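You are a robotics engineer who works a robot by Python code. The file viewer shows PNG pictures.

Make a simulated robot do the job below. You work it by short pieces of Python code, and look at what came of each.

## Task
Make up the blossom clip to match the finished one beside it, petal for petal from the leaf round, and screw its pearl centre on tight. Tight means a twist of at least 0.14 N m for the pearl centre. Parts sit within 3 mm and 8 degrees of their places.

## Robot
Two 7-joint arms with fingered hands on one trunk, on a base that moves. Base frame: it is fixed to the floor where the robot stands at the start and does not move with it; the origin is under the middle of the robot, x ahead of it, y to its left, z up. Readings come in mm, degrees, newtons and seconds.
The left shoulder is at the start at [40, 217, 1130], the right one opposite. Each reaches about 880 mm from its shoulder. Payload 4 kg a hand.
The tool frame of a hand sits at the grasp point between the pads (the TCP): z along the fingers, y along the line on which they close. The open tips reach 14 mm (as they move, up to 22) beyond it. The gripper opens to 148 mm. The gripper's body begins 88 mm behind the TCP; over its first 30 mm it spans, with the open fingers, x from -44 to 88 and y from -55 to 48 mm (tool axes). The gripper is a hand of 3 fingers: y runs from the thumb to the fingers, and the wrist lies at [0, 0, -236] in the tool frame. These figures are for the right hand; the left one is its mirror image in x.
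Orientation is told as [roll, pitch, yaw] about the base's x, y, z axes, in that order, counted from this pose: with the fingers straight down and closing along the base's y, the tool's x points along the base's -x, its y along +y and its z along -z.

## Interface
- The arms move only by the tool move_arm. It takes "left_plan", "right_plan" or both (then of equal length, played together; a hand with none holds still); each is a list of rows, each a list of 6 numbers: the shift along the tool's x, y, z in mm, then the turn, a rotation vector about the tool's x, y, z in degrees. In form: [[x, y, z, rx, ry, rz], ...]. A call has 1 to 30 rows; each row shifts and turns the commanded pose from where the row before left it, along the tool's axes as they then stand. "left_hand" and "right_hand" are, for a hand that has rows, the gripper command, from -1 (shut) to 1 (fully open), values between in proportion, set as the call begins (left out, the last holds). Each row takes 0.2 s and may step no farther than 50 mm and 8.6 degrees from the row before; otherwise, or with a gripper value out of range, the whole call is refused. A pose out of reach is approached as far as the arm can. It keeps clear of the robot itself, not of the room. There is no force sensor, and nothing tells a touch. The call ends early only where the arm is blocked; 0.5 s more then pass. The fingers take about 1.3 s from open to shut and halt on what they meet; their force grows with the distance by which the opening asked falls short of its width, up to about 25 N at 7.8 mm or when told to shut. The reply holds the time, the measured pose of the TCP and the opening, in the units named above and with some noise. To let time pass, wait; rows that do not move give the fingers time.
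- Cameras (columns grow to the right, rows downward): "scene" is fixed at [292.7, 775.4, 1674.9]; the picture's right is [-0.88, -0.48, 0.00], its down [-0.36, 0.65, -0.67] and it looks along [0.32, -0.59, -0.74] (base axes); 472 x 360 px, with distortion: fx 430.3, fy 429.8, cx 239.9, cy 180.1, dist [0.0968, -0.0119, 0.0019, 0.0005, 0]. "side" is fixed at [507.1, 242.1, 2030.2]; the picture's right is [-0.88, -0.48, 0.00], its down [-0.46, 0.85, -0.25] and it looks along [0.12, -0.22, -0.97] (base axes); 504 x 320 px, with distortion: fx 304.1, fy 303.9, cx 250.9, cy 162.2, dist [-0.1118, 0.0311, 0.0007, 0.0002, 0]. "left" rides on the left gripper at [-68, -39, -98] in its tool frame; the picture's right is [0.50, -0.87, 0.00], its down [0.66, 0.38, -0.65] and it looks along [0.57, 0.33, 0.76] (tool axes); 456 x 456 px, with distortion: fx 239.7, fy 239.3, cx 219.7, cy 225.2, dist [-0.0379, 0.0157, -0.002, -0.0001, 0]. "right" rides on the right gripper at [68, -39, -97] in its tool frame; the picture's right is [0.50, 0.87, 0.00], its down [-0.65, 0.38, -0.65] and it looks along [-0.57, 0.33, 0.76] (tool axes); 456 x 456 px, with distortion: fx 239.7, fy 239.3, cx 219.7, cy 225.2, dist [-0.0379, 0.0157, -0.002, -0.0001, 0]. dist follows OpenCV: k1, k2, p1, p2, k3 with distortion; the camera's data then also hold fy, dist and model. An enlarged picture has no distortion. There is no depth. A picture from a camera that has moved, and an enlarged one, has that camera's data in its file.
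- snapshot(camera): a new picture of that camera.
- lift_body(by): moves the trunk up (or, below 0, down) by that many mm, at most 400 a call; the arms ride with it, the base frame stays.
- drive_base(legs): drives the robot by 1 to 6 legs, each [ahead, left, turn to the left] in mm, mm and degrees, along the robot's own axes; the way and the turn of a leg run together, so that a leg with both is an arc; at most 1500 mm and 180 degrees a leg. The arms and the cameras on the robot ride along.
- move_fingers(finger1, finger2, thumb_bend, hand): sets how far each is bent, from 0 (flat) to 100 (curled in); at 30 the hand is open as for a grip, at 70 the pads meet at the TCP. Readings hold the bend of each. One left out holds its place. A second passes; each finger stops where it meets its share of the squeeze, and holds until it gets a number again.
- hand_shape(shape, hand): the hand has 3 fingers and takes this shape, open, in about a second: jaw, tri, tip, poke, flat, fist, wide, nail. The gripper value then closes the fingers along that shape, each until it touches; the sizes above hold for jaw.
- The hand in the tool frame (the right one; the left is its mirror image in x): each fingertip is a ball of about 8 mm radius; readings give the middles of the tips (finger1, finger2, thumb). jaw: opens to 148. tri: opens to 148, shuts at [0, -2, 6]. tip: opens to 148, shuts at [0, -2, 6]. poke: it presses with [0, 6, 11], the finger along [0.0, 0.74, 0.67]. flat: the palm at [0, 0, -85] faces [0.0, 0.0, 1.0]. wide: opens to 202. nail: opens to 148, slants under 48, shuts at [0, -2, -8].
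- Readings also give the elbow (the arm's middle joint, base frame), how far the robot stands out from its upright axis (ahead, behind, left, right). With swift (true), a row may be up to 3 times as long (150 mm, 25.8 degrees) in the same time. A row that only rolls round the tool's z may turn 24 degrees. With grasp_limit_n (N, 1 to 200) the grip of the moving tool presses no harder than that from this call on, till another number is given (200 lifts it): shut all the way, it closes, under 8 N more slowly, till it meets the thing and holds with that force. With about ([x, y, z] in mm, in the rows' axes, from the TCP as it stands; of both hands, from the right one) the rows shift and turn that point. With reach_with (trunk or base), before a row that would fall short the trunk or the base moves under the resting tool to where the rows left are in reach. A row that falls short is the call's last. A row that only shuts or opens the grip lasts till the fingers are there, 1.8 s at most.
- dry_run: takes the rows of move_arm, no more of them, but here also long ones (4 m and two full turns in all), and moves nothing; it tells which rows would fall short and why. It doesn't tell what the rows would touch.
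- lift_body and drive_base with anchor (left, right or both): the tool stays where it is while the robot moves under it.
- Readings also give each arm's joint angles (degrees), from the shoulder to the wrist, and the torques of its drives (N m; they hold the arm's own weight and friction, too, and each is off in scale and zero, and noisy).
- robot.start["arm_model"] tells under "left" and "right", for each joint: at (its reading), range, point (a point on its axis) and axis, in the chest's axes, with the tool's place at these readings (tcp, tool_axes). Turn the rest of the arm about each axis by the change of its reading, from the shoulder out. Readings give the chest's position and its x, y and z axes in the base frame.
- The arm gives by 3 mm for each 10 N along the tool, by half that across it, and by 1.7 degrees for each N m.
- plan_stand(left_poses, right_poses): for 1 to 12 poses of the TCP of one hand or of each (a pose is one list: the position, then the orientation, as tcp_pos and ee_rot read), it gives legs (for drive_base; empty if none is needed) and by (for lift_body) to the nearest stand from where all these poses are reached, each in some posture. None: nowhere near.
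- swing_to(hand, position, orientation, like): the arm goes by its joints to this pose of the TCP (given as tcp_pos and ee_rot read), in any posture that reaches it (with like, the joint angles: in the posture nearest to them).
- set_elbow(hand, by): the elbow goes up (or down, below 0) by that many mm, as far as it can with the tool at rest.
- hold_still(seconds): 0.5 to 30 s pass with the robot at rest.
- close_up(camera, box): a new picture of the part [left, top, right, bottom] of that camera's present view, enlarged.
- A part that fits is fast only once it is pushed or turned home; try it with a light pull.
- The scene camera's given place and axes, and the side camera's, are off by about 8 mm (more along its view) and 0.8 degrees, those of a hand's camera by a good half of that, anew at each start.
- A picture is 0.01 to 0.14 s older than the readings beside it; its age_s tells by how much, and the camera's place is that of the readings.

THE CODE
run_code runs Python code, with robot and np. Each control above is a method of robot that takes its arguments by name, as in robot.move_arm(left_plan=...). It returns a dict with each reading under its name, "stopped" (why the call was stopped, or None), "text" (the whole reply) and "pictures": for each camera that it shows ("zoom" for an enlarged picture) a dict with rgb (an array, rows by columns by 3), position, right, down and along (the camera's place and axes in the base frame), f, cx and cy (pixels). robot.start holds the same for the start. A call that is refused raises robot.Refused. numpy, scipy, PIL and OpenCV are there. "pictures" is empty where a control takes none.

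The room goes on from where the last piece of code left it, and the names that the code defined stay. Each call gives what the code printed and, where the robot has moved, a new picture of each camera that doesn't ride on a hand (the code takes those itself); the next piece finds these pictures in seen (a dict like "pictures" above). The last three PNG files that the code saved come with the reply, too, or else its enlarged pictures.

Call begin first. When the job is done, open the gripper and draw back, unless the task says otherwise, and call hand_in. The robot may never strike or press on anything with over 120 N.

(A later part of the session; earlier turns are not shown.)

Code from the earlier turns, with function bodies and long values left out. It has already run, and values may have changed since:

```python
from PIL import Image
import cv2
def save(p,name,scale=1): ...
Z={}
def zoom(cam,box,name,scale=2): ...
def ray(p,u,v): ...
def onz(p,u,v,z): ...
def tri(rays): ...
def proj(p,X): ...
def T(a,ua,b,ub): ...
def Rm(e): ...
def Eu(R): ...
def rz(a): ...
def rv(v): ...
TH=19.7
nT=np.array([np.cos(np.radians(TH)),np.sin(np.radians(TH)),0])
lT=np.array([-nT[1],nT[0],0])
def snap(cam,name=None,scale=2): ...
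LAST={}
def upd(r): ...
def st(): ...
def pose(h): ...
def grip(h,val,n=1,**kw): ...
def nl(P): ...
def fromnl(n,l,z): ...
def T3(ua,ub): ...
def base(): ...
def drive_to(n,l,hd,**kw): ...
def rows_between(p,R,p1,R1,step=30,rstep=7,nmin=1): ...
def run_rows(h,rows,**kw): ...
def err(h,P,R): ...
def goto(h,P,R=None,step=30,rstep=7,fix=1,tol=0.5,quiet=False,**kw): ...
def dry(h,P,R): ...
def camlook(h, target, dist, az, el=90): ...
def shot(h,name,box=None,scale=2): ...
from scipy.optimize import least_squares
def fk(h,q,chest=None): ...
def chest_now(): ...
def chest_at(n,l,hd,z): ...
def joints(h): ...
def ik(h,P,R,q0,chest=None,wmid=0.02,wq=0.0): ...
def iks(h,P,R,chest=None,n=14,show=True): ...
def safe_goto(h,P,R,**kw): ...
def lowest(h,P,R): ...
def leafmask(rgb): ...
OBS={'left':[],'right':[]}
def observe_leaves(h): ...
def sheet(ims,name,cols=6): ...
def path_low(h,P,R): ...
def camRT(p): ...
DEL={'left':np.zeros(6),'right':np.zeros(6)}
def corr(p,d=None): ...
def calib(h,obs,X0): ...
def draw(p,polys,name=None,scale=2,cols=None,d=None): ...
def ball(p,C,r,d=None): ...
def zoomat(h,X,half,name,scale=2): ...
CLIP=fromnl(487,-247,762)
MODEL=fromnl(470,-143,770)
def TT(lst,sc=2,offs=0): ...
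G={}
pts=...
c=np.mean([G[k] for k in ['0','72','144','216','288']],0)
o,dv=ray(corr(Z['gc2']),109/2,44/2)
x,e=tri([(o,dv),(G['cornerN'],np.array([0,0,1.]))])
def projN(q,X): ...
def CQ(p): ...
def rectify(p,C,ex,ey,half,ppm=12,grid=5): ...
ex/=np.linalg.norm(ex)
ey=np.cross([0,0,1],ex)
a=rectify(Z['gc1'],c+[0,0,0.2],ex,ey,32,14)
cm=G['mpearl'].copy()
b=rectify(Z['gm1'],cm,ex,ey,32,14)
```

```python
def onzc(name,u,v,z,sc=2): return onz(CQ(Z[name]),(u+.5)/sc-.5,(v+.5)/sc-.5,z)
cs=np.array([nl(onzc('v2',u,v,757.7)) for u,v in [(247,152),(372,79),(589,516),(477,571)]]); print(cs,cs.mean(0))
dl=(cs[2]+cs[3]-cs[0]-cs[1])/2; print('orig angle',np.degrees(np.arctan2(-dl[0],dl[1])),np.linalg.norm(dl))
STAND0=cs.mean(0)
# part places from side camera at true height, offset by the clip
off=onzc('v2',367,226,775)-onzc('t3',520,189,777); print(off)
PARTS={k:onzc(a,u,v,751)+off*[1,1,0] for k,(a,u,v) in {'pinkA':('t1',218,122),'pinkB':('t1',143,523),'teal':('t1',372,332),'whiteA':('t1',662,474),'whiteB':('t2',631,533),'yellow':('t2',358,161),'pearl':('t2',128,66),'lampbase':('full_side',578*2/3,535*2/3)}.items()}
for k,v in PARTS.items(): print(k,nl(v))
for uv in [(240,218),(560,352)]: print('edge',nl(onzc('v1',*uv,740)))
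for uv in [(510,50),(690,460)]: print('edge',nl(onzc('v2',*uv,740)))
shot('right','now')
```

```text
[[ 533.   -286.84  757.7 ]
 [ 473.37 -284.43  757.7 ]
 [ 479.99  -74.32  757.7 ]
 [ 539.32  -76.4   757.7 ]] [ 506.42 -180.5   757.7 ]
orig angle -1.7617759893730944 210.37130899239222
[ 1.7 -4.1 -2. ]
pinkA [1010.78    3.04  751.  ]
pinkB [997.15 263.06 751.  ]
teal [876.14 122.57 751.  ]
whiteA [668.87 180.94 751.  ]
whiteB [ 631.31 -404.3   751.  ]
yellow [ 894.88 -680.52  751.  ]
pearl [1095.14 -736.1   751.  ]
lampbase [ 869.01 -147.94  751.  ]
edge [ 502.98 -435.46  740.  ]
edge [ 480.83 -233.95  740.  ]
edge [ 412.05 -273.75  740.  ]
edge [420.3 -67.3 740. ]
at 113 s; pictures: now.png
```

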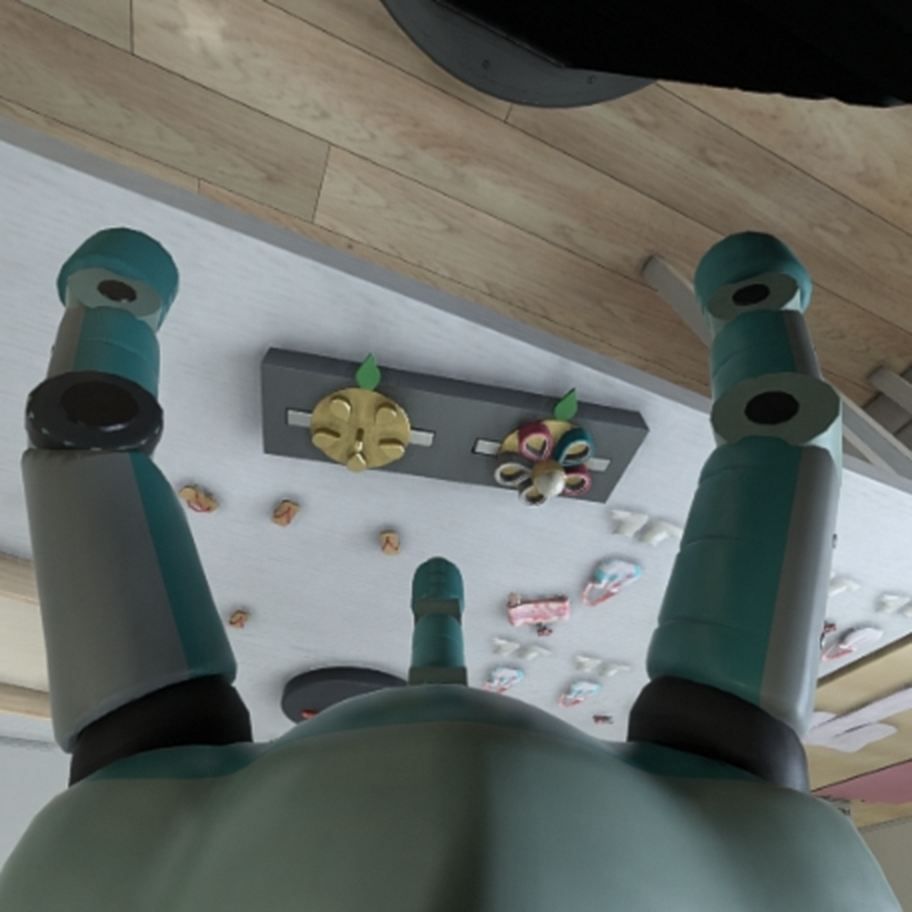

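```python
safe_goto('right',fromnl(430,-500,950),Rm([0,0,TH+30]))
LEAF=[fromnl(450.6,-241.0,759.1),fromnl(433.5,-137.7,759.1)]
mid=(LEAF[0]+LEAF[1])/2
ims=[]
print(joints('left'))
for (az,el,d,off) in [(190,50,300,[20,30]),(210,50,260,[20,0]),(240,60,260,[20,0]),(240,78,275,[20,0]),(270,50,255,[20,0]),(300,55,260,[0,0]),(330,50,255,[0,0]),(300,65,330,[20,0]),(270,50,330,[-20,0]),(240,50,255,[-30,0])]:
    P,R=camlook('left',mid+fromnl(off[0],off[1],0),d,az,el)
    lo=path_low('left',P,R)
    print(az,el,nl(P),Eu(R),lo)
    if lo<825: continue
    if safe_goto('left',P,R,fix=0,quiet=True) is not None:
        ims+=observe_leaves('left'); shot('left','lcal%d_%d'%(az,el),scale=0); zoomat('left',CLIP,48,'lc%d_%d'%(az,el),0); print(joints('left'))
sheet(ims,'sheet.png')
```

```text
right at nl [ 431.39 -499.13  950.5 ] err [-1.02 -1.28 -0.5 ] 0.2
[  99.    82.1  -77.1  124.  -128.2  136.5  -96.9]
190 50 [ 576.78 -137.81  889.78] [-0.46 -0.76 59.63] 874.515610569821
[  81.2   19.3  -77.1   92.5 -142.3  124.3  -21.4]
210 50 [ 540.23 -142.73  859.13] [-0.46 -0.76 79.63] 843.8738328450619
[  77.    20.8  -78.1  101.5 -144.7  123.7    5.8]
240 60 [ 497.07 -126.13  873.42] [ -5.49  -9.41 110.08] 844.1077696543109
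left at nl [ 494.78 -125.43  874.4 ] err [ 2.39  0.11 -0.98] 0.23
[  85.1   19.8  -87.9  113.7 -144.4  127.3   48.2]
240 78 [ 479.19 -157.08  904.83] [-15.4  -24.74 113.02] 845.3617120490351
left at nl [ 479.34 -158.46  902.5 ] err [-0.6   1.25  2.33] 0.37
[  98.3    3.2 -101.8  111.2 -141.6  132.4   58.7]
270 50 [ 460.76 -101.55  855.3 ] [ -0.46  -0.76 139.63] 840.0436106294669
left at nl [463.51 -99.15 854.6 ] err [-1.77 -3.18  0.7 ] 0.11
[  77.2   29.3  -81.1  121.  -140.6  122.2   78.7]
300 55 [ 399.96 -119.02  866.69] [ -2.96  -5.09 169.76] 839.6217883840491
left at nl [ 401.04 -120.54  865.8 ] err [-1.53  1.07  0.89] 0.12
[  76.7   22.2  -80.5  128.  -141.9  132.9  116.5]
330 50 [ 365.37 -146.56  855.3 ] [  -0.46   -0.76 -160.37] 840.0436106294669
left at nl [ 364.09 -145.13  857.9 ] err [ 1.69 -0.92 -2.6 ] 0.52
[  71.2   18.4  -78.3  135.4 -149.5  136.3  153.3]
300 65 [ 415.13 -110.66  942.72] [ -8.09 -13.72 170.6 ] 842.6143867416474
left at nl [ 414.67 -111.83  939.8 ] err [0.04 1.26 2.92] 0.43
[  91.1   19.1  -83.6  118.2 -127.   136.9  110.5]
270 50 [420.76 -53.34 912.76] [ -0.46  -0.76 139.63] 897.4969438633902
[  87.5   38.   -82.2  133.5 -128.1  119.4   85.4]
240 50 [ 454.84 -112.67  855.3 ] [ -0.46  -0.76 109.63] 840.0436106294669
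left at nl [ 457.2  -113.78  856.  ] err [-2.61  0.25 -0.7 ] 0.24
[  85.6   27.5  -91.8  122.  -131.2  109.1   59.8]
at 140 s; pictures: scene, side, sheet.png
```

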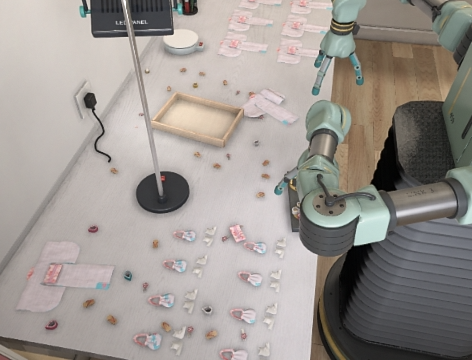

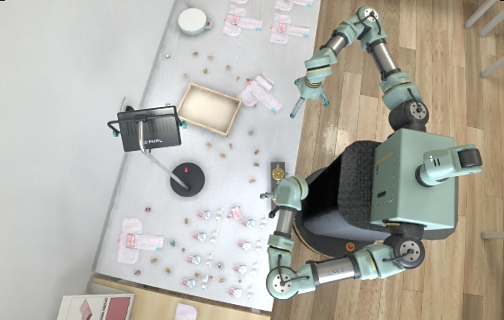

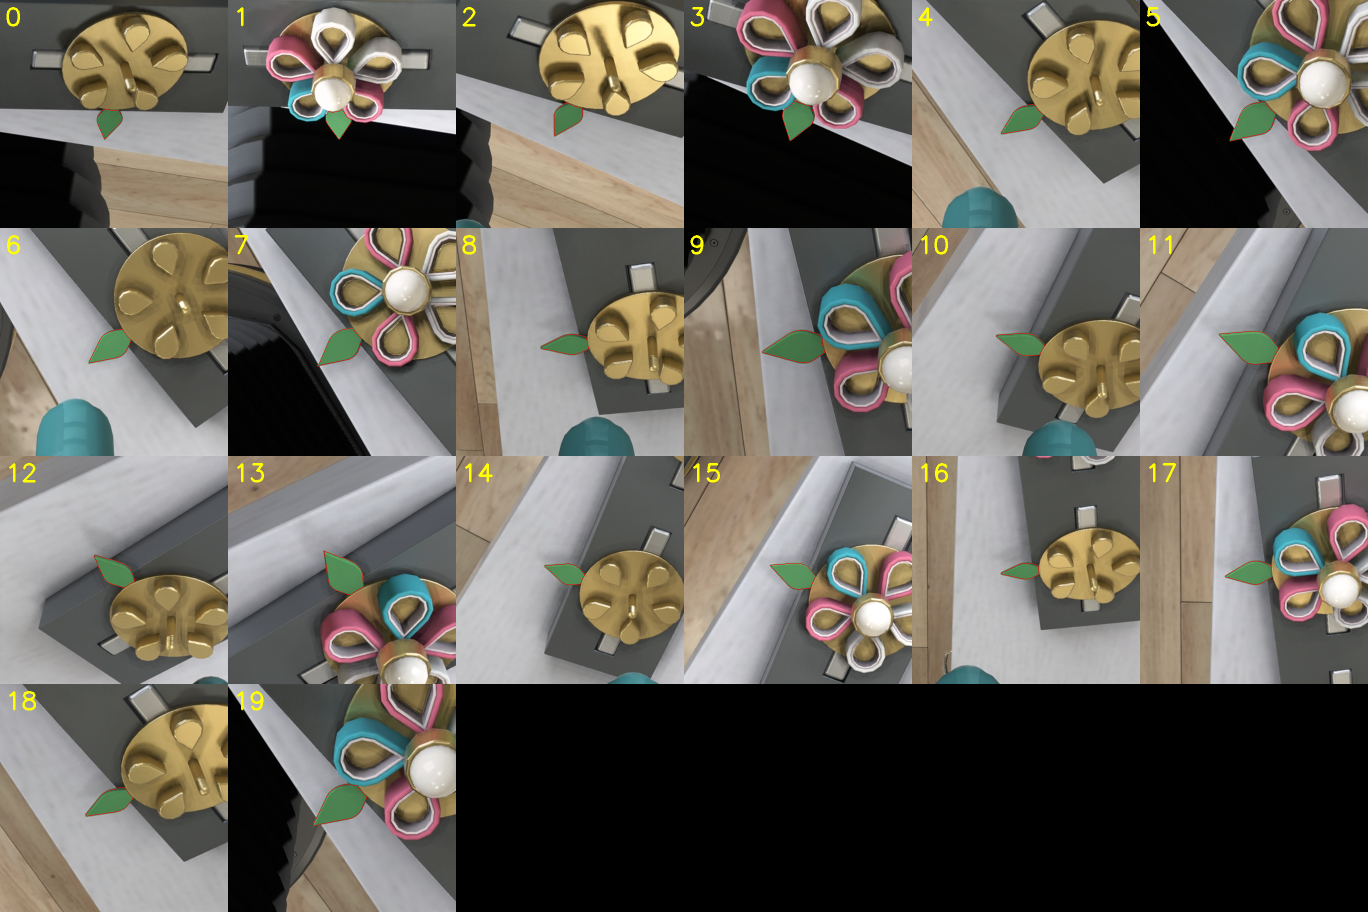

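```python
obsL=[o for k,o in enumerate(OBS['left']) if k not in(0,1,2,3)]
d,X=calib('left',obsL,LEAF); print([nl(x) for x in X],np.linalg.norm(X[0]-X[1]))
obsR=[o for k,o in enumerate(OBS['right']) if k not in(0,1,2,3,15,17)]
def f(x):
    X=x[12:].reshape(2,3); res=[]
    for d,ob in [(x[:6],obsL),(x[6:12],obsR)]:
        for o in ob:
            q=corr(o['p'],d); oo,dd=ray(q,*o['uv']); v=X[o['i']]-oo; e=v-dd*(v@dd); res+=[e@q['right'],e@q['down']]
        res+=list(d[:2]/4*.5)+[d[2]/10*.5]+list(d[3:]/.5*.5)
    return np.array(res)
s=least_squares(f,np.r_[np.zeros(12),np.ravel(LEAF)],loss='soft_l1',f_scale=0.7)
print(s.x[:6],s.x[6:12],[nl(x) for x in s.x[12:].reshape(2,3)],np.std(s.fun))
DEL['left']=s.x[:6]; DEL['right']=s.x[6:12]
p=shot('left','tmp',scale=0); P,R=p['tcp']; tips=np.array(LAST['left_fingertips'])
Image.fromarray(draw(p,[ball(p,P+R@t,8) for t in tips])[150:700]).save('o.png')
```

```text
delta [-2.   -2.35  0.48 -0.05  0.41  0.24] sd [0.79 1.15 1.28 0.2  0.16 0.26 0.41 0.38 0.88 0.3  0.34 0.95]
res [[ 0.   -0.09  0.16 -0.09 -0.17 -0.09  0.46  0.5  -0.61 -0.42  0.37  0.43 -0.19 -0.04 -0.25  0.06]
 [-0.66 -0.48  0.2   0.48  0.23  0.24  0.3   0.1   0.01 -0.2  -0.72 -0.5   0.38  0.42 -0.2  -0.09]]
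[array([ 449.42, -240.81,  758.31]), array([ 433.06, -137.51,  758.5 ])] 104.57993467818117
[-1.51 -2.31 -0.01 -0.03  0.39  0.04] [  1.48  -0.06 -12.85  -0.35   0.08   0.15] [array([ 450.05, -241.14,  757.95]), array([ 433.27, -137.43,  758.42])] 0.4113124929621191
at 140 s; pictures: o.png
```

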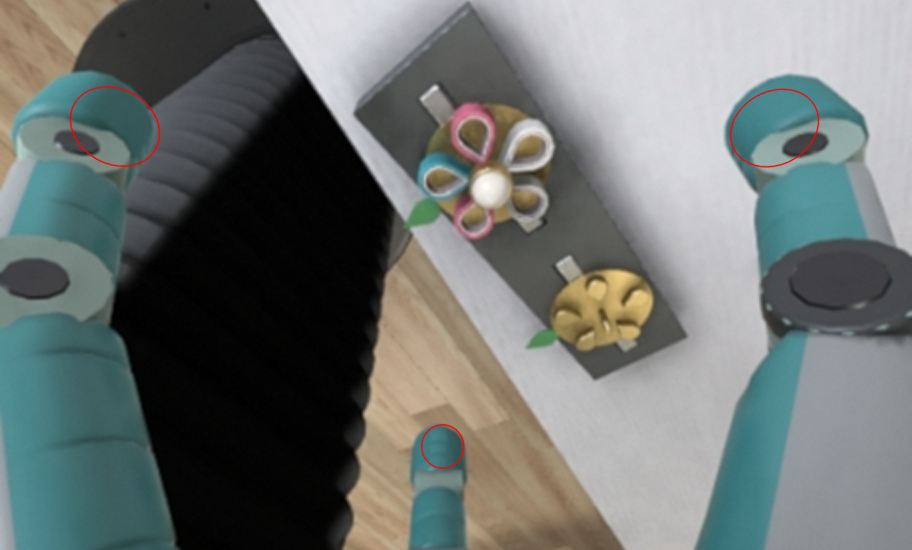

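```python
P,R=camlook('left',fromnl(460,-175,755),340,280,40); print(nl(P),path_low('left',P,R))
safe_goto('left',P,R)
Rp=Rm([0,0,TH+90]); th=np.array([0,-82,6.3])
Pp=fromnl(422,-170,752)-Rp@th
print(nl(Pp)); iks('right',Pp,Rp)
safe_goto('right',Pp+[0,0,110],Rp)
print(dry('right',Pp,Rp)); print(joints('right'))
shot('left','w')
```

```text
[429.51  -9.49 889.13] 840.9904203734209
left at nl [428.48 -10.66 887.  ] err [0.57 1.45 2.13] 0.23
[ 340.  -170.   758.3]
   [  82.    4. -112.  124. -136.   91.   97.] margin 20 elbow [ 464. -409. 1070.]
   [  73.    7. -103.  124.  102. -106.  -27.] margin 20 elbow [ 450. -426. 1016.]
   [ 46.   6. -76. 124. 160. 164.  28.] margin 0 elbow [ 370. -423.  879.]
right at nl [ 339.68 -169.1   868.9 ] err [ 0.61 -0.74 -0.6 ] 0.22
every row is in reach
right fingertips at the last pose, as now bent (base frame): [[364.0, -127.0, 752.0], [316.0, 7.0, 752.0], [456.0, -19.0, 753.0]]
[  86.8    5.6  -92.9  130.4 -129.9  109.    89.1]
at 146 s; pictures: scene, side, w.png
```

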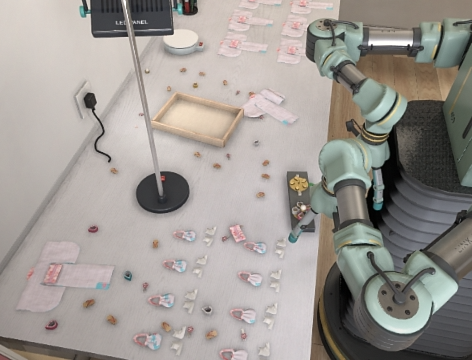

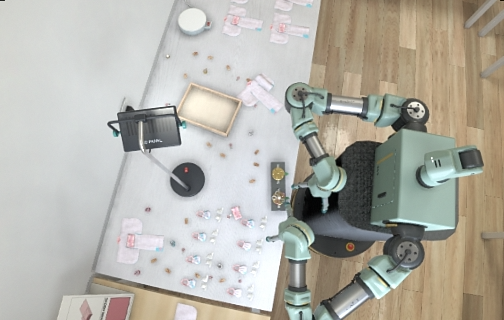

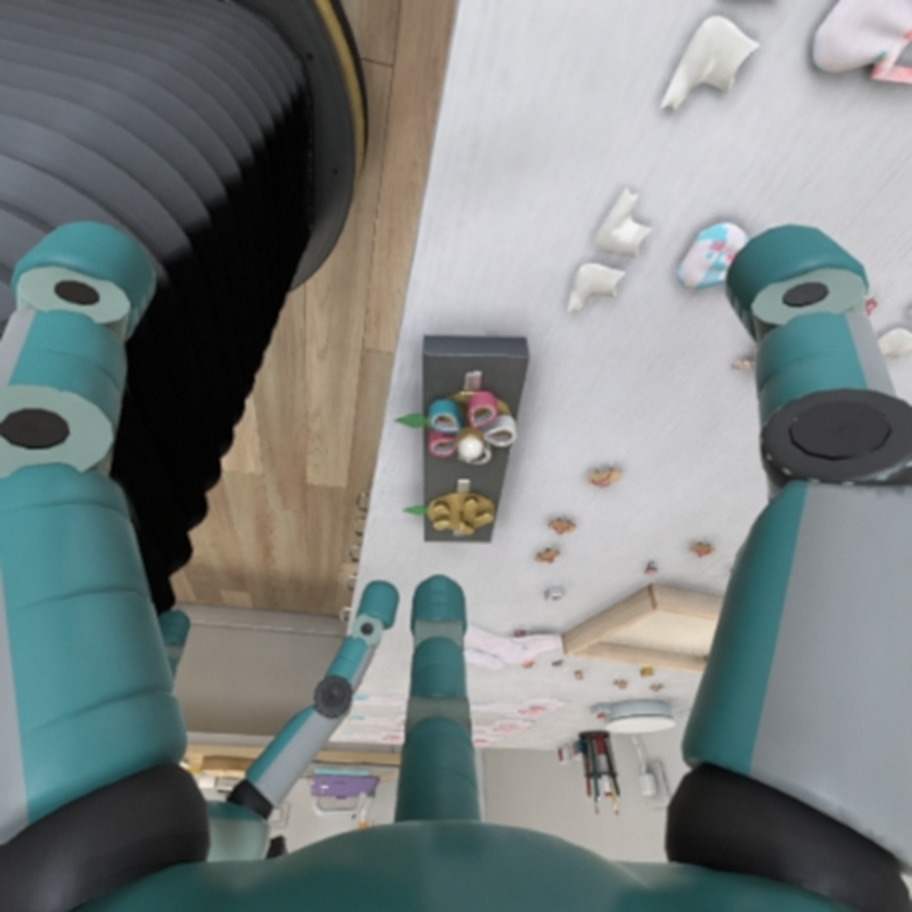

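```python
def upright(name):
    im=Image.open(name+'.png').rotate(180); im.save(name+'.png')
Pp=fromnl(420,-171,753)-Rp@th
goto('right',Pp+[0,0,25],Rp,step=20)
goto('right',Pp,Rp,step=8)
p=zoomat('left',fromnl(440,-171,760),50,'w',0); P,R=pose('right'); tips=np.array(LAST['right_fingertips'])
Image.fromarray(draw(p,[ball(p,P+R@tips[2],8)])).rotate(180).save('w.png')
print(nl(P+R@tips[2]))
```

```text
right at nl [ 337.17 -171.07  784.9 ] err [ 0.76  0.35 -0.6 ] 0.33
right at nl [ 338.07 -171.82  758.4 ] err [-0.34  0.75  0.9 ] 0.22
[ 420.09 -170.91  752.39]
at 151 s; pictures: scene, side, w.png
```

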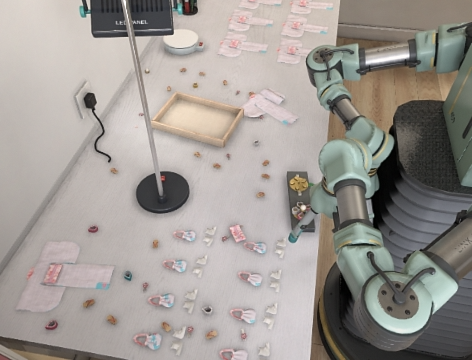

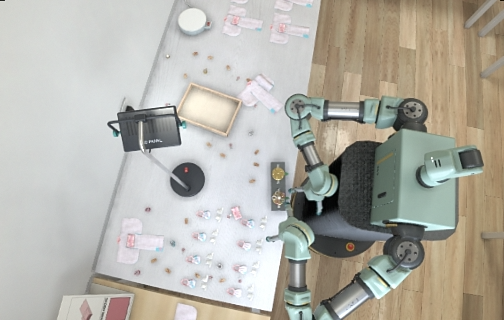

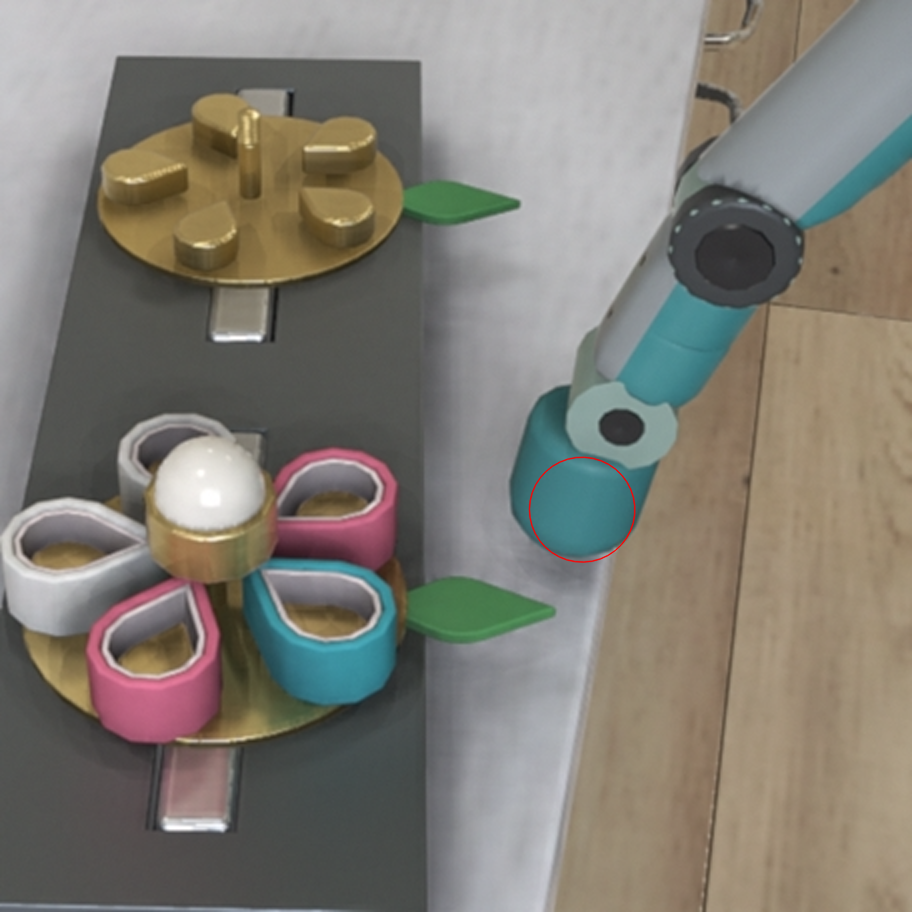

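```python
def rel(h,d,step=3,**kw):
    p,R=pose(h); return run_rows(h,rows_between(p,R,p+np.array(d,float),R,step),**kw)
rel('right',fromnl(30,2,0),3)
P,R=pose('right'); print(nl(P+R@np.array(LAST['right_fingertips'][2])),LAST['right_ee_rot'])
p=zoomat('left',fromnl(470,-171,760),62,'w',0)
def standpoly(n,l,a,z=757.3):
    return [fromnl(n,l,z)+rz(TH+a)@np.array([sx*29.7,sy*105,0]) for sx,sy in [(1,1),(1,-1),(-1,-1),(-1,1),(1,1)]]
Image.fromarray(draw(p,[standpoly(506.4,-180.5,-1.8),standpoly(477.4,-184.8,9)],cols=[(0,255,0),(255,0,0)])).rotate(180).save('w.png')
```

```text
[ 442.93 -170.91  751.52] [0.2, 0.2, 109.8]
at 154 s; pictures: scene, side, w.png
```

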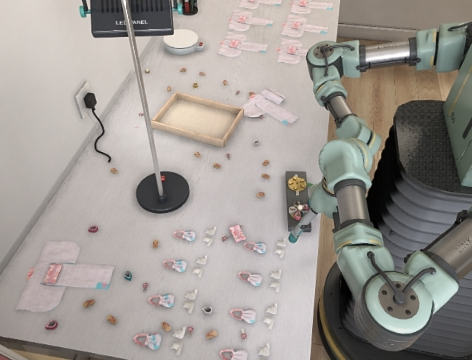

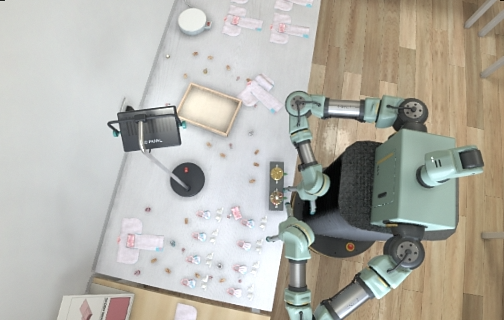

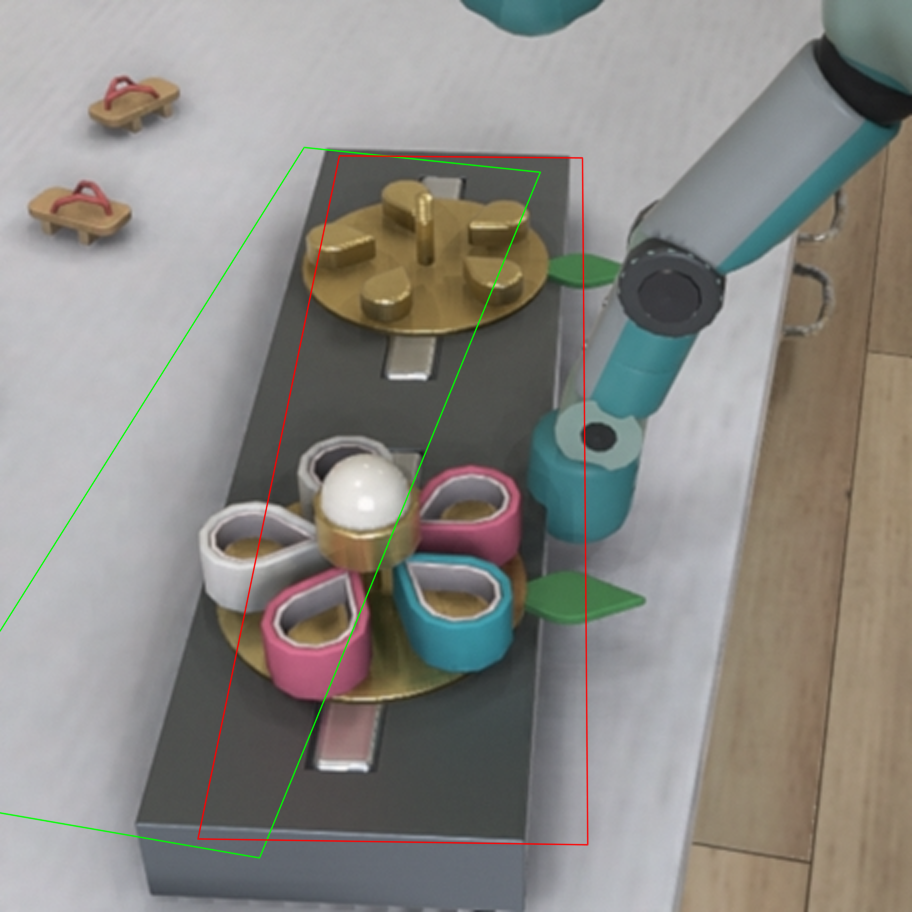

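```python
print(nl(pose('right')[0]),LAST['right_fingertips'],LAST['right_joint torques'],nl(np.array(LAST['chest position'])))
rel('right',fromnl(17,2,0),3)
print(nl(pose('right')[0]),LAST['right_fingertips'],LAST['right_joint torques'],nl(np.array(LAST['chest position'])))
p=zoomat('left',fromnl(490,-171,760),70,'w',0)
Image.fromarray(draw(p,[standpoly(506.4,-180.5,-1.8)],cols=[(0,255,0),(255,0,0)])).rotate(180).save('w.png')
```

```text
[ 363.46 -170.92  759.3 ] [[70.7, 41.1, 5.7], [-71.2, 41.1, 5.9], [0.1, -79.5, 7.5]] [17.92, 0.95, 4.96, 1.29, -1.3, -0.01, 0.13] [  67.38 -190.04 1132.6 ]
[ 381.35 -168.41  760.7 ] [[70.7, 41.1, 5.7], [-71.2, 41.1, 5.9], [0.2, -82.3, 6.0]] [17.55, 0.16, 4.05, 1.64, -1.24, -0.16, 0.22] [  67.13 -190.16 1132.6 ]
at 156 s; pictures: scene, side, w.png
```

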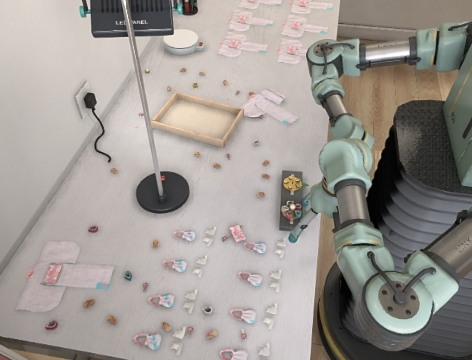

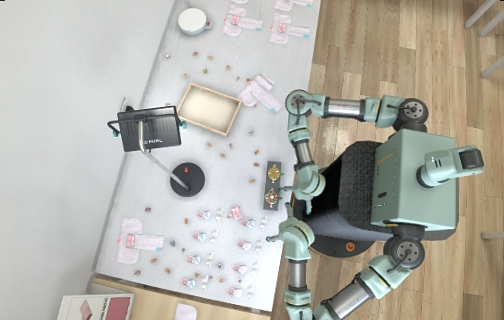

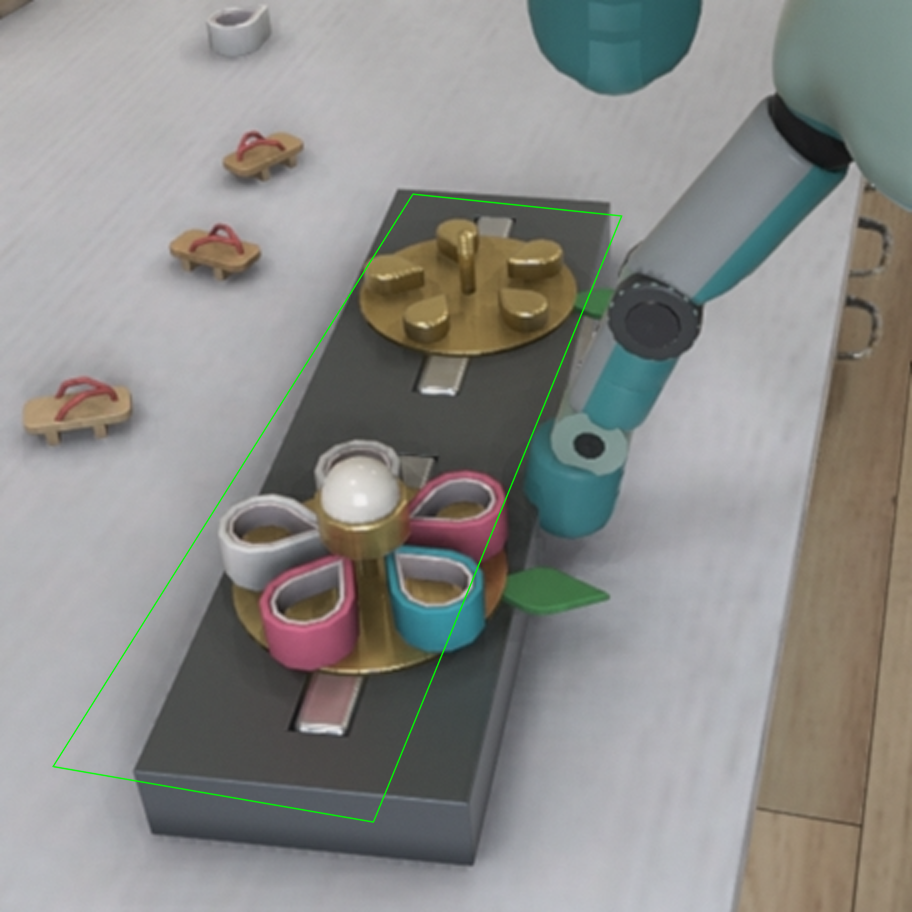

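```python
rel('right',fromnl(-18,0,0),6); rel('right',[0,0,50],15)
P,R=camlook('left',fromnl(490,-140,755),450,280,35); print(nl(P),path_low('left',P,R))
safe_goto('left',P,R)
Pp=fromnl(440,-101,753)-Rp@th
safe_goto('right',Pp+[0,0,50],Rp)
goto('right',Pp,Rp,step=10)
rel('right',fromnl(28,0,0),3)
print(nl(pose('right')[0]),LAST['right_fingertips'],LAST['right_joint torques'])
p=zoomat('left',fromnl(500,-160,760),50,'w',0)
Image.fromarray(draw(p,[standpoly(506.4,-180.5,-1.8)],cols=[(0,255,0),(255,0,0)])).rotate(180).save('w.png')
```

```text
[441.94 125.13 937.05] 866.3190599866452
left at nl [442.26 124.82 937.2 ] err [-0.4   0.18 -0.15] 0.33
right at nl [ 357.82 -102.41  810.2 ] err [-0.31  1.39 -0.9 ] 0.14
right at nl [ 359.72 -100.65  759.  ] err [-1.51 -0.91  0.3 ] 0.36
[ 386.02 -100.19  759.9 ] [[70.7, 41.1, 5.7], [-71.2, 41.1, 5.9], [-0.4, -80.8, 7.2]] [18.45, -0.72, 3.77, 1.48, -0.71, 0.3, 0.27]
at 170 s; pictures: scene, side, w.png
```

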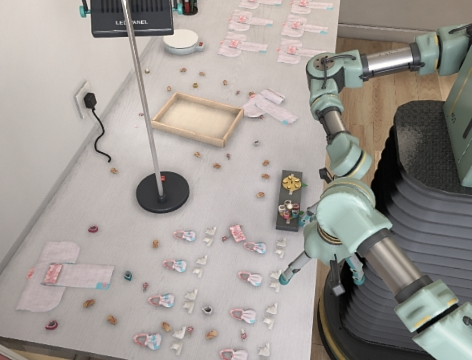

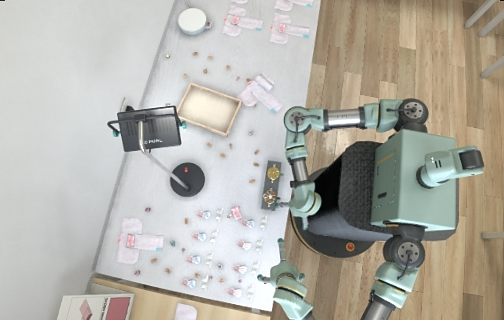

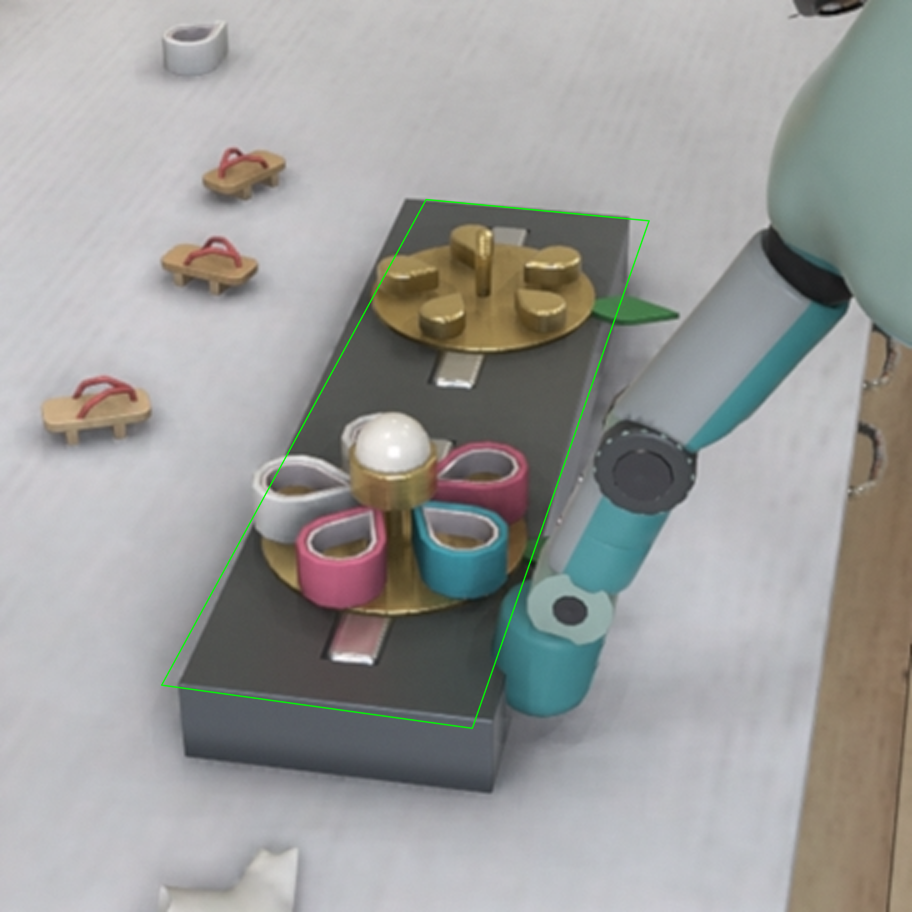

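```python
rel('right',fromnl(-20,0,0),6); rel('right',[0,0,110],25)
safe_goto('right',fromnl(430,-450,900),Rm([0,0,TH+40]))
def show_stand(r):
    if r['legs'] is None: return None
    b=base().copy()
    for a,l,t in r['legs']:
        b[:2]+=(rz(b[2])@[a,l,0])[:2]; b[2]+=t
    return nl(np.array([b[0],b[1],0]))[:2].round(),round(b[2]-TH),r['by']
for name in ['pinkA','pinkB','teal','pearl']:
    P=PARTS[name].copy(); P[2]=753
    for hand in ['left','right']:
        for tilt in ([0] if name in('teal','pinkA') else [0,8,15,22]):
            r=robot.plan_stand(**{hand+'_poses':[list(P)+[0,-tilt,TH]]})
            print(name,hand,tilt,show_stand(r))
shot('right','now')
```

```text
right at nl [ 430.2  -448.78  900.1 ] err [ 0.23 -1.21 -0.1 ] 0.14
pinkA left 0 (array([218.,  31.]), -90, -100.0)
pinkA right 0 (array([217., -44.]), 90, -100.0)
pinkB left 0 None
pinkB left 8 (array([218.,  31.]), -90, -100.0)
pinkB left 15 (array([144., 107.]), -60, -100.0)
pinkB left 22 (array([144., 107.]), -60, -100.0)
pinkB right 0 (array([218.,  31.]), 90, -100.0)
pinkB right 8 (array([218.,  31.]), 90, -100.0)
pinkB right 15 (array([218.,  31.]), 90, -100.0)
pinkB right 22 (array([218.,  31.]), 90, -100.0)
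teal left 0 (array([143.,  32.]), -60, -100.0)
teal right 0 (array([ 217., -119.]), 90, 0.0)
pearl left 0 None
pearl left 8 None
pearl left 15 (array([ 212., -644.]), -90, -100.0)
pearl left 22 (array([ 212., -644.]), -90, -100.0)
pearl right 0 None
pearl right 8 None
pearl right 15 (array([ 211., -719.]), 90, -100.0)
pearl right 22 (array([ 211., -719.]), 90, -100.0)
at 177 s; pictures: scene, side, now.png
```

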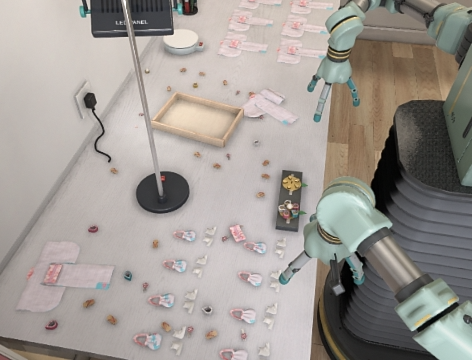

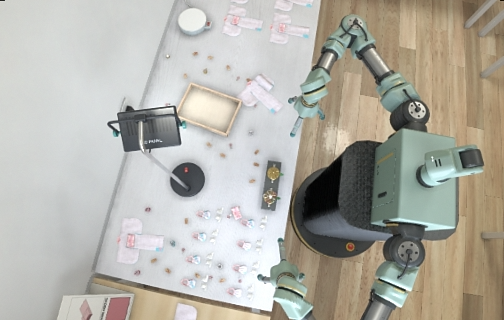

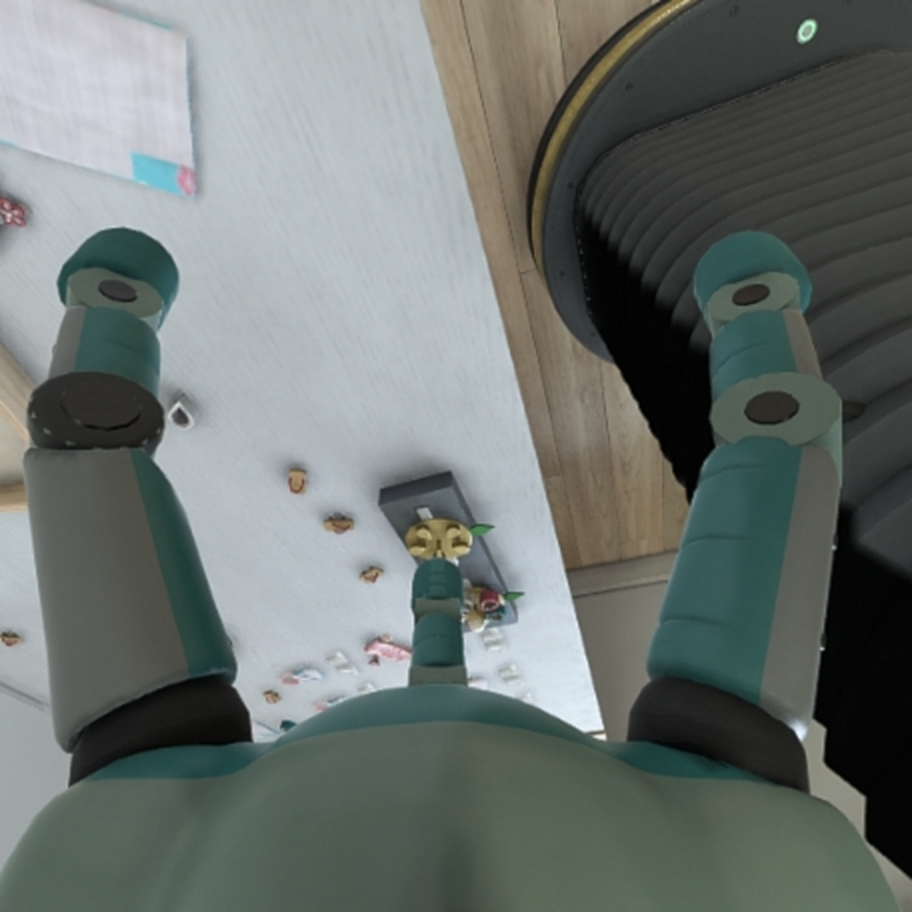

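```python
W=PARTS['whiteB'].copy()
for k,(az,el,d) in enumerate([(40,50,235),(130,50,235)]):
    P,R=camlook('right',W,d,az,el); lo=path_low('right',P,R); print(nl(P),lo)
    safe_goto('right',P,R,quiet=True); st()
    zoomat('right',W,38,'wb%d'%k,0)
def hs(ims,name): Image.fromarray(np.hstack(ims)).save(name)
def up(p,s=2): return cv2.resize(np.asarray(p['rgb']).astype(np.uint8),None,fx=s,fy=s,interpolation=cv2.INTER_CUBIC)
hs([up(Z['wb0']),up(Z['wb1'])],'o.png')
```

```text
[ 573.94 -450.07  832.21] 817.1276810876643
[ 677.08 -461.66  832.21] 816.2154886760751
at 184 s; pictures: scene, side, o.png
```

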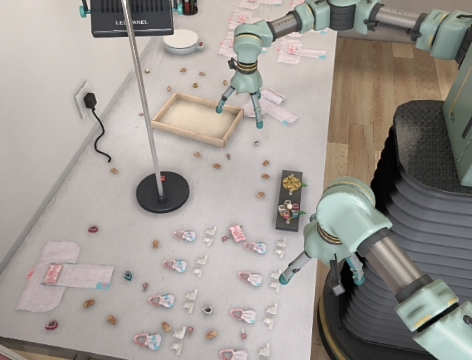

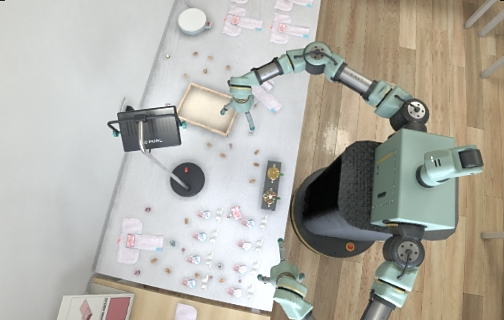

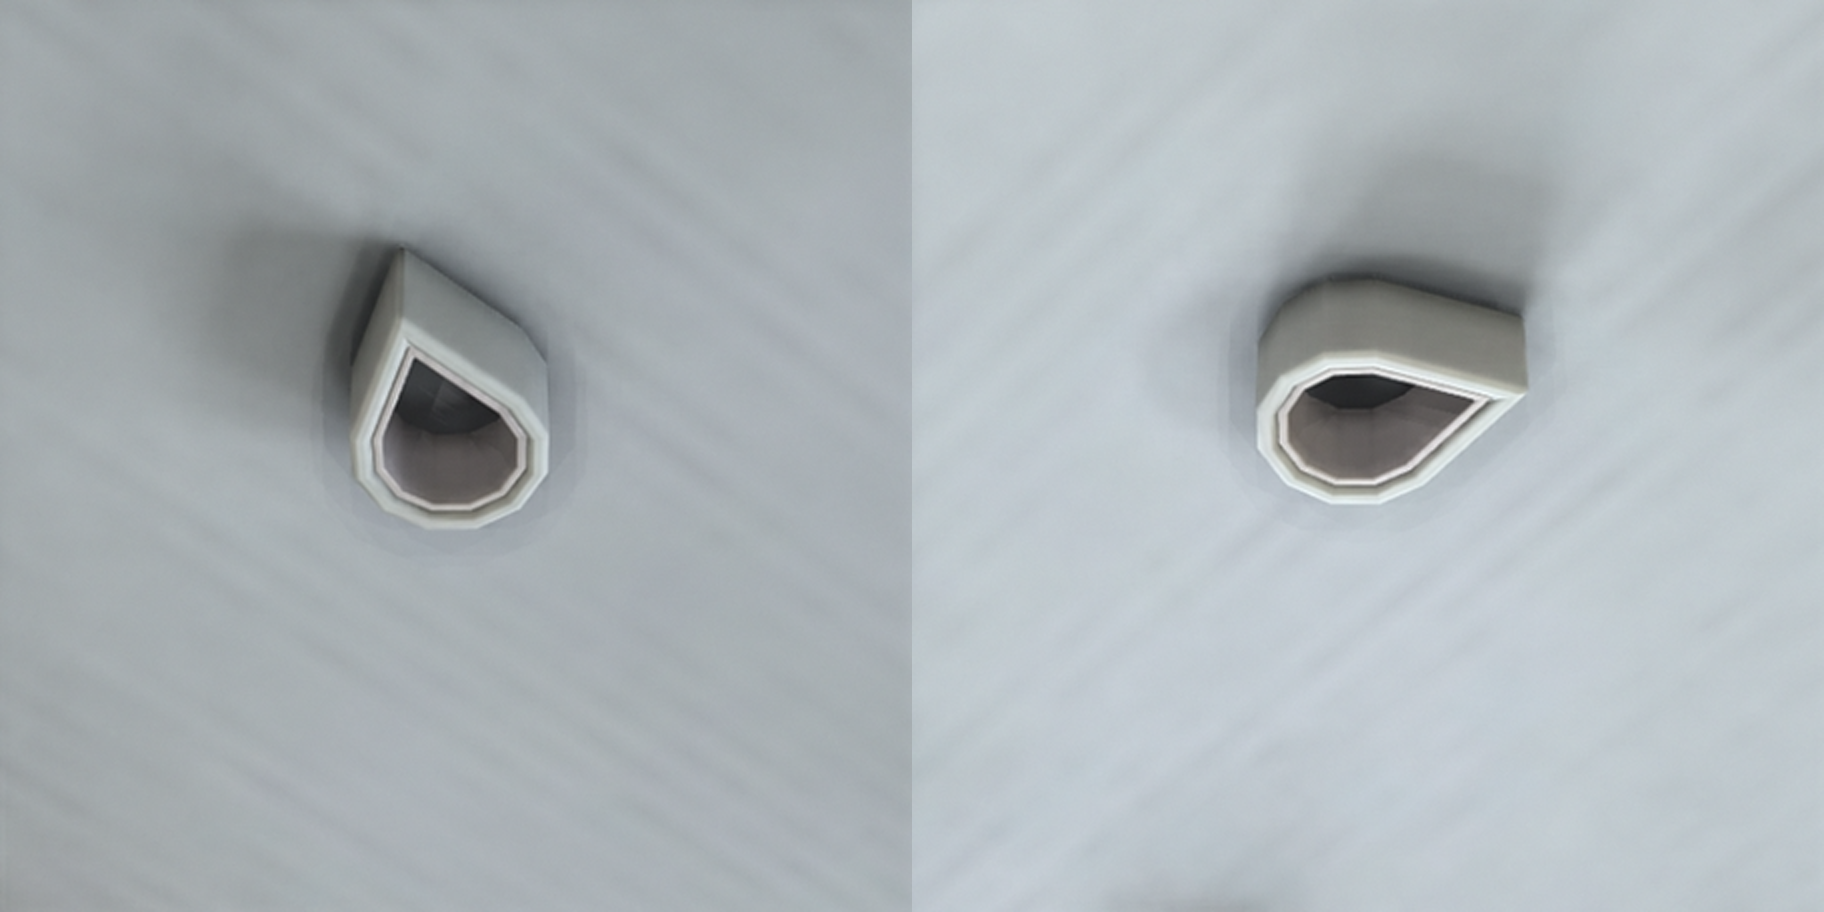

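```python
from scipy.ndimage import map_coordinates, gaussian_filter
from scipy.spatial import ConvexHull
def tear(r,D,z,arc=120):
    a=np.radians(np.linspace(-arc,arc,9)); v=np.c_[r*np.cos(a),r*np.sin(a),np.full(9,z)]
    return np.vstack([v,[[-D,0,z]]])
DIM=dict(ro=8.6,Do=15.5,ri=6.0,Di=11.0,h=11.5,ch=0.5)
def petal_edges(cam_local,dim=None):
    d=DIM if dim is None else dim
    ro,Do,h,ch=d['ro'],d['Do'],d['h'],d['ch']
    B=tear(ro,Do,ch*0.6); T=tear(ro,Do,h-ch*0.6); I=tear(d['ri'],d['Di'],h-0.15); E=[]
    n=len(B); facing=[]
    for i in range(n):
        a,b=B[i],B[(i+1)%n]; nr=np.array([b[1]-a[1],a[0]-b[0],0]); facing.append(nr@(cam_local-a)>0)
    for i in range(n):
        j=(i+1)%n
        E.append((B[i],B[j],'b') if facing[i] else (T[i],T[j],'t'))
        if facing[i]!=facing[i-1]: E.append((B[i],T[i],'v'))
        E.append((I[i],I[j],'i'))
    return E
def poseM(x): return np.array(x[:3]),rz(x[3])@rv([x[4],x[5],0]) if len(x)>4 else rz(x[3])
def samples(E,ds=0.8):
    P=[];Tn=[];idx=[]
    for k,(a,b,t) in enumerate(E):
        L=np.linalg.norm(b-a); m=max(1,int(L/ds))
        for s in (np.arange(m)+.5)/m: idx.append((k,0.1+0.8*s))
    return idx
def evalpts(E,idx):
    A=np.array([E[k][0]+(E[k][1]-E[k][0])*s for k,s in idx]); D=np.array([E[k][1]-E[k][0] for k,s in idx]); return A,D/np.linalg.norm(D,axis=1)[:,None]
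def occl(q,Xw,occ):
    o=q['position']; ok=np.ones(len(Xw),bool)
    for C,r in occ:
        d=Xw-o; L=np.linalg.norm(d,axis=1); d=d/L[:,None]; t=np.clip(d@(C-o),0,L)
        ok&=np.linalg.norm(o+d*t[:,None]-C,axis=1)>r
    return ok
def edgefit(views,build,x0,free=None,ranges=(1.5,0.8,0.5,0.35),prior=None,occ=(),verbose=True):
    # build(x,q)-> list of world edges (a,b,tag)
    x=np.array(x0,float); free=list(range(len(x))) if free is None else free
    Q=[CQ(p) for p in views]; IM=[gaussian_filter(np.asarray(p['rgb']).astype(float),(0.8,0.8,0)) for p in views]
    for rg in ranges:
        tg=[]
        for q,im in zip(Q,IM):
            E=build(x,q); idx=samples(E); A,D=evalpts(E,idx); uv=projN(q,A); t=projN(q,A+0.1*D)-uv; tl=np.linalg.norm(t,axis=1); t/=tl[:,None]; nr=np.c_[-t[:,1],t[:,0]]
            ppm=q['f']/np.mean((A-q['position'])@q['along']); s=np.arange(-rg*ppm-1,rg*ppm+1.01,0.25)
            prof=0
            for w in(-1,0,1):
                pp=uv[:,None]+nr[:,None]*s[None,:,None]+w*t[:,None]
                prof=prof+np.stack([map_coordinates(im[...,c],[pp[...,1],pp[...,0]],order=1,mode='nearest') for c in range(3)],-1)/3
            g=np.linalg.norm(prof[:,4:]-prof[:,:-4],axis=2); sc_=s[2:-2]
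            gw=g*np.exp(-0.5*(sc_/(rg*ppm*1.0))**2); k=gw.argmax(1); gm=g[np.arange(len(k)),k]
            ok=(gm>4)&(k>0)&(k<len(sc_)-1)&(uv.min(1)>3)&(uv[:,0]<im.shape[1]-3)&(uv[:,1]<im.shape[0]-3)&occl(q,A,occ)
            tg.append((q,[i for i,o in zip(idx,ok) if o],(uv+nr*sc_[k][:,None])[ok],nr[ok],ppm,np.clip(gm[ok]/15,0.3,1),len(E),len(idx)))
        def f(y):
            xx=x.copy(); xx[free]=y; res=[]
            for q,idx,T_,nr,ppm,w,nE,_ in tg:
                E=build(xx,q,x); A,_=evalpts(E,idx); res.append(((projN(q,A)-T_)*nr).sum(1)/ppm*w)
            if prior is not None: res.append(prior(xx))
            return np.concatenate(res)
        s=least_squares(f,x[free],loss='cauchy',f_scale=max(0.1,rg*0.25),max_nfev=15); x[free]=s.x
    if verbose: print('fit',x,'n',[(len(t[1]),t[7]) for t in tg],'med',np.median(np.abs(s.fun)).round(3))
    return x
def build_petal(x,q,xref=None):
    P,R=poseM(x[:6]); Pr,Rr=poseM((x if xref is None else xref)[:6])
    dim=None if len(x)==6 else dict(zip(['ro','Do','ri','Di','h'],x[6:]),ch=DIM['ch'])
    return [(P+R@a,P+R@b,t) for a,b,t in petal_edges(Rr.T@(q['position']-Pr),dim)]
def overlay(p,build,x,scale=2,col=(255,0,0)):
    return draw(p,[[a,b] for a,b,t in build(x,CQ(p))],scale=scale,cols=[col])
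tipb,e=TT([('wb0',403,248),('wb1',1522-912,318)]); tipt,e2=TT([('wb0',403,319),('wb1',1528-912,388)]); print(nl(tipb),nl(tipt),e,e2)
cen,e=TT([('wb0',450,452),('wb1',1351-912,428)]); print(nl(cen),e)
v=cen-tipt; x0=[cen[0],cen[1],tipb[2]-0.3,np.degrees(np.arctan2(v[1],v[0])),0,0,8.6,15.5,6,11,11.5]
x=edgefit([Z['wb0'],Z['wb1']],build_petal,x0,free=[0,1,2,3,6,7,8,9,10])
hs([overlay(Z[n],build_petal,x,4)[400:1200,500:1400] for n in('wb0','wb1')],'o.png')
```

```text
[ 624.23 -416.47  738.44] [ 624.14 -416.45  748.37] [0.46, 0.46] [0.61, 0.61]
[ 632.96 -403.74  748.31] [0.21, 0.21]
fit [ 731.85 -166.8   737.5    75.35    0.      0.      8.56   15.76    6.12   10.53   11.15] n [(145, 146), (135, 146)] med 0.073
at 184 s; pictures: o.png
```

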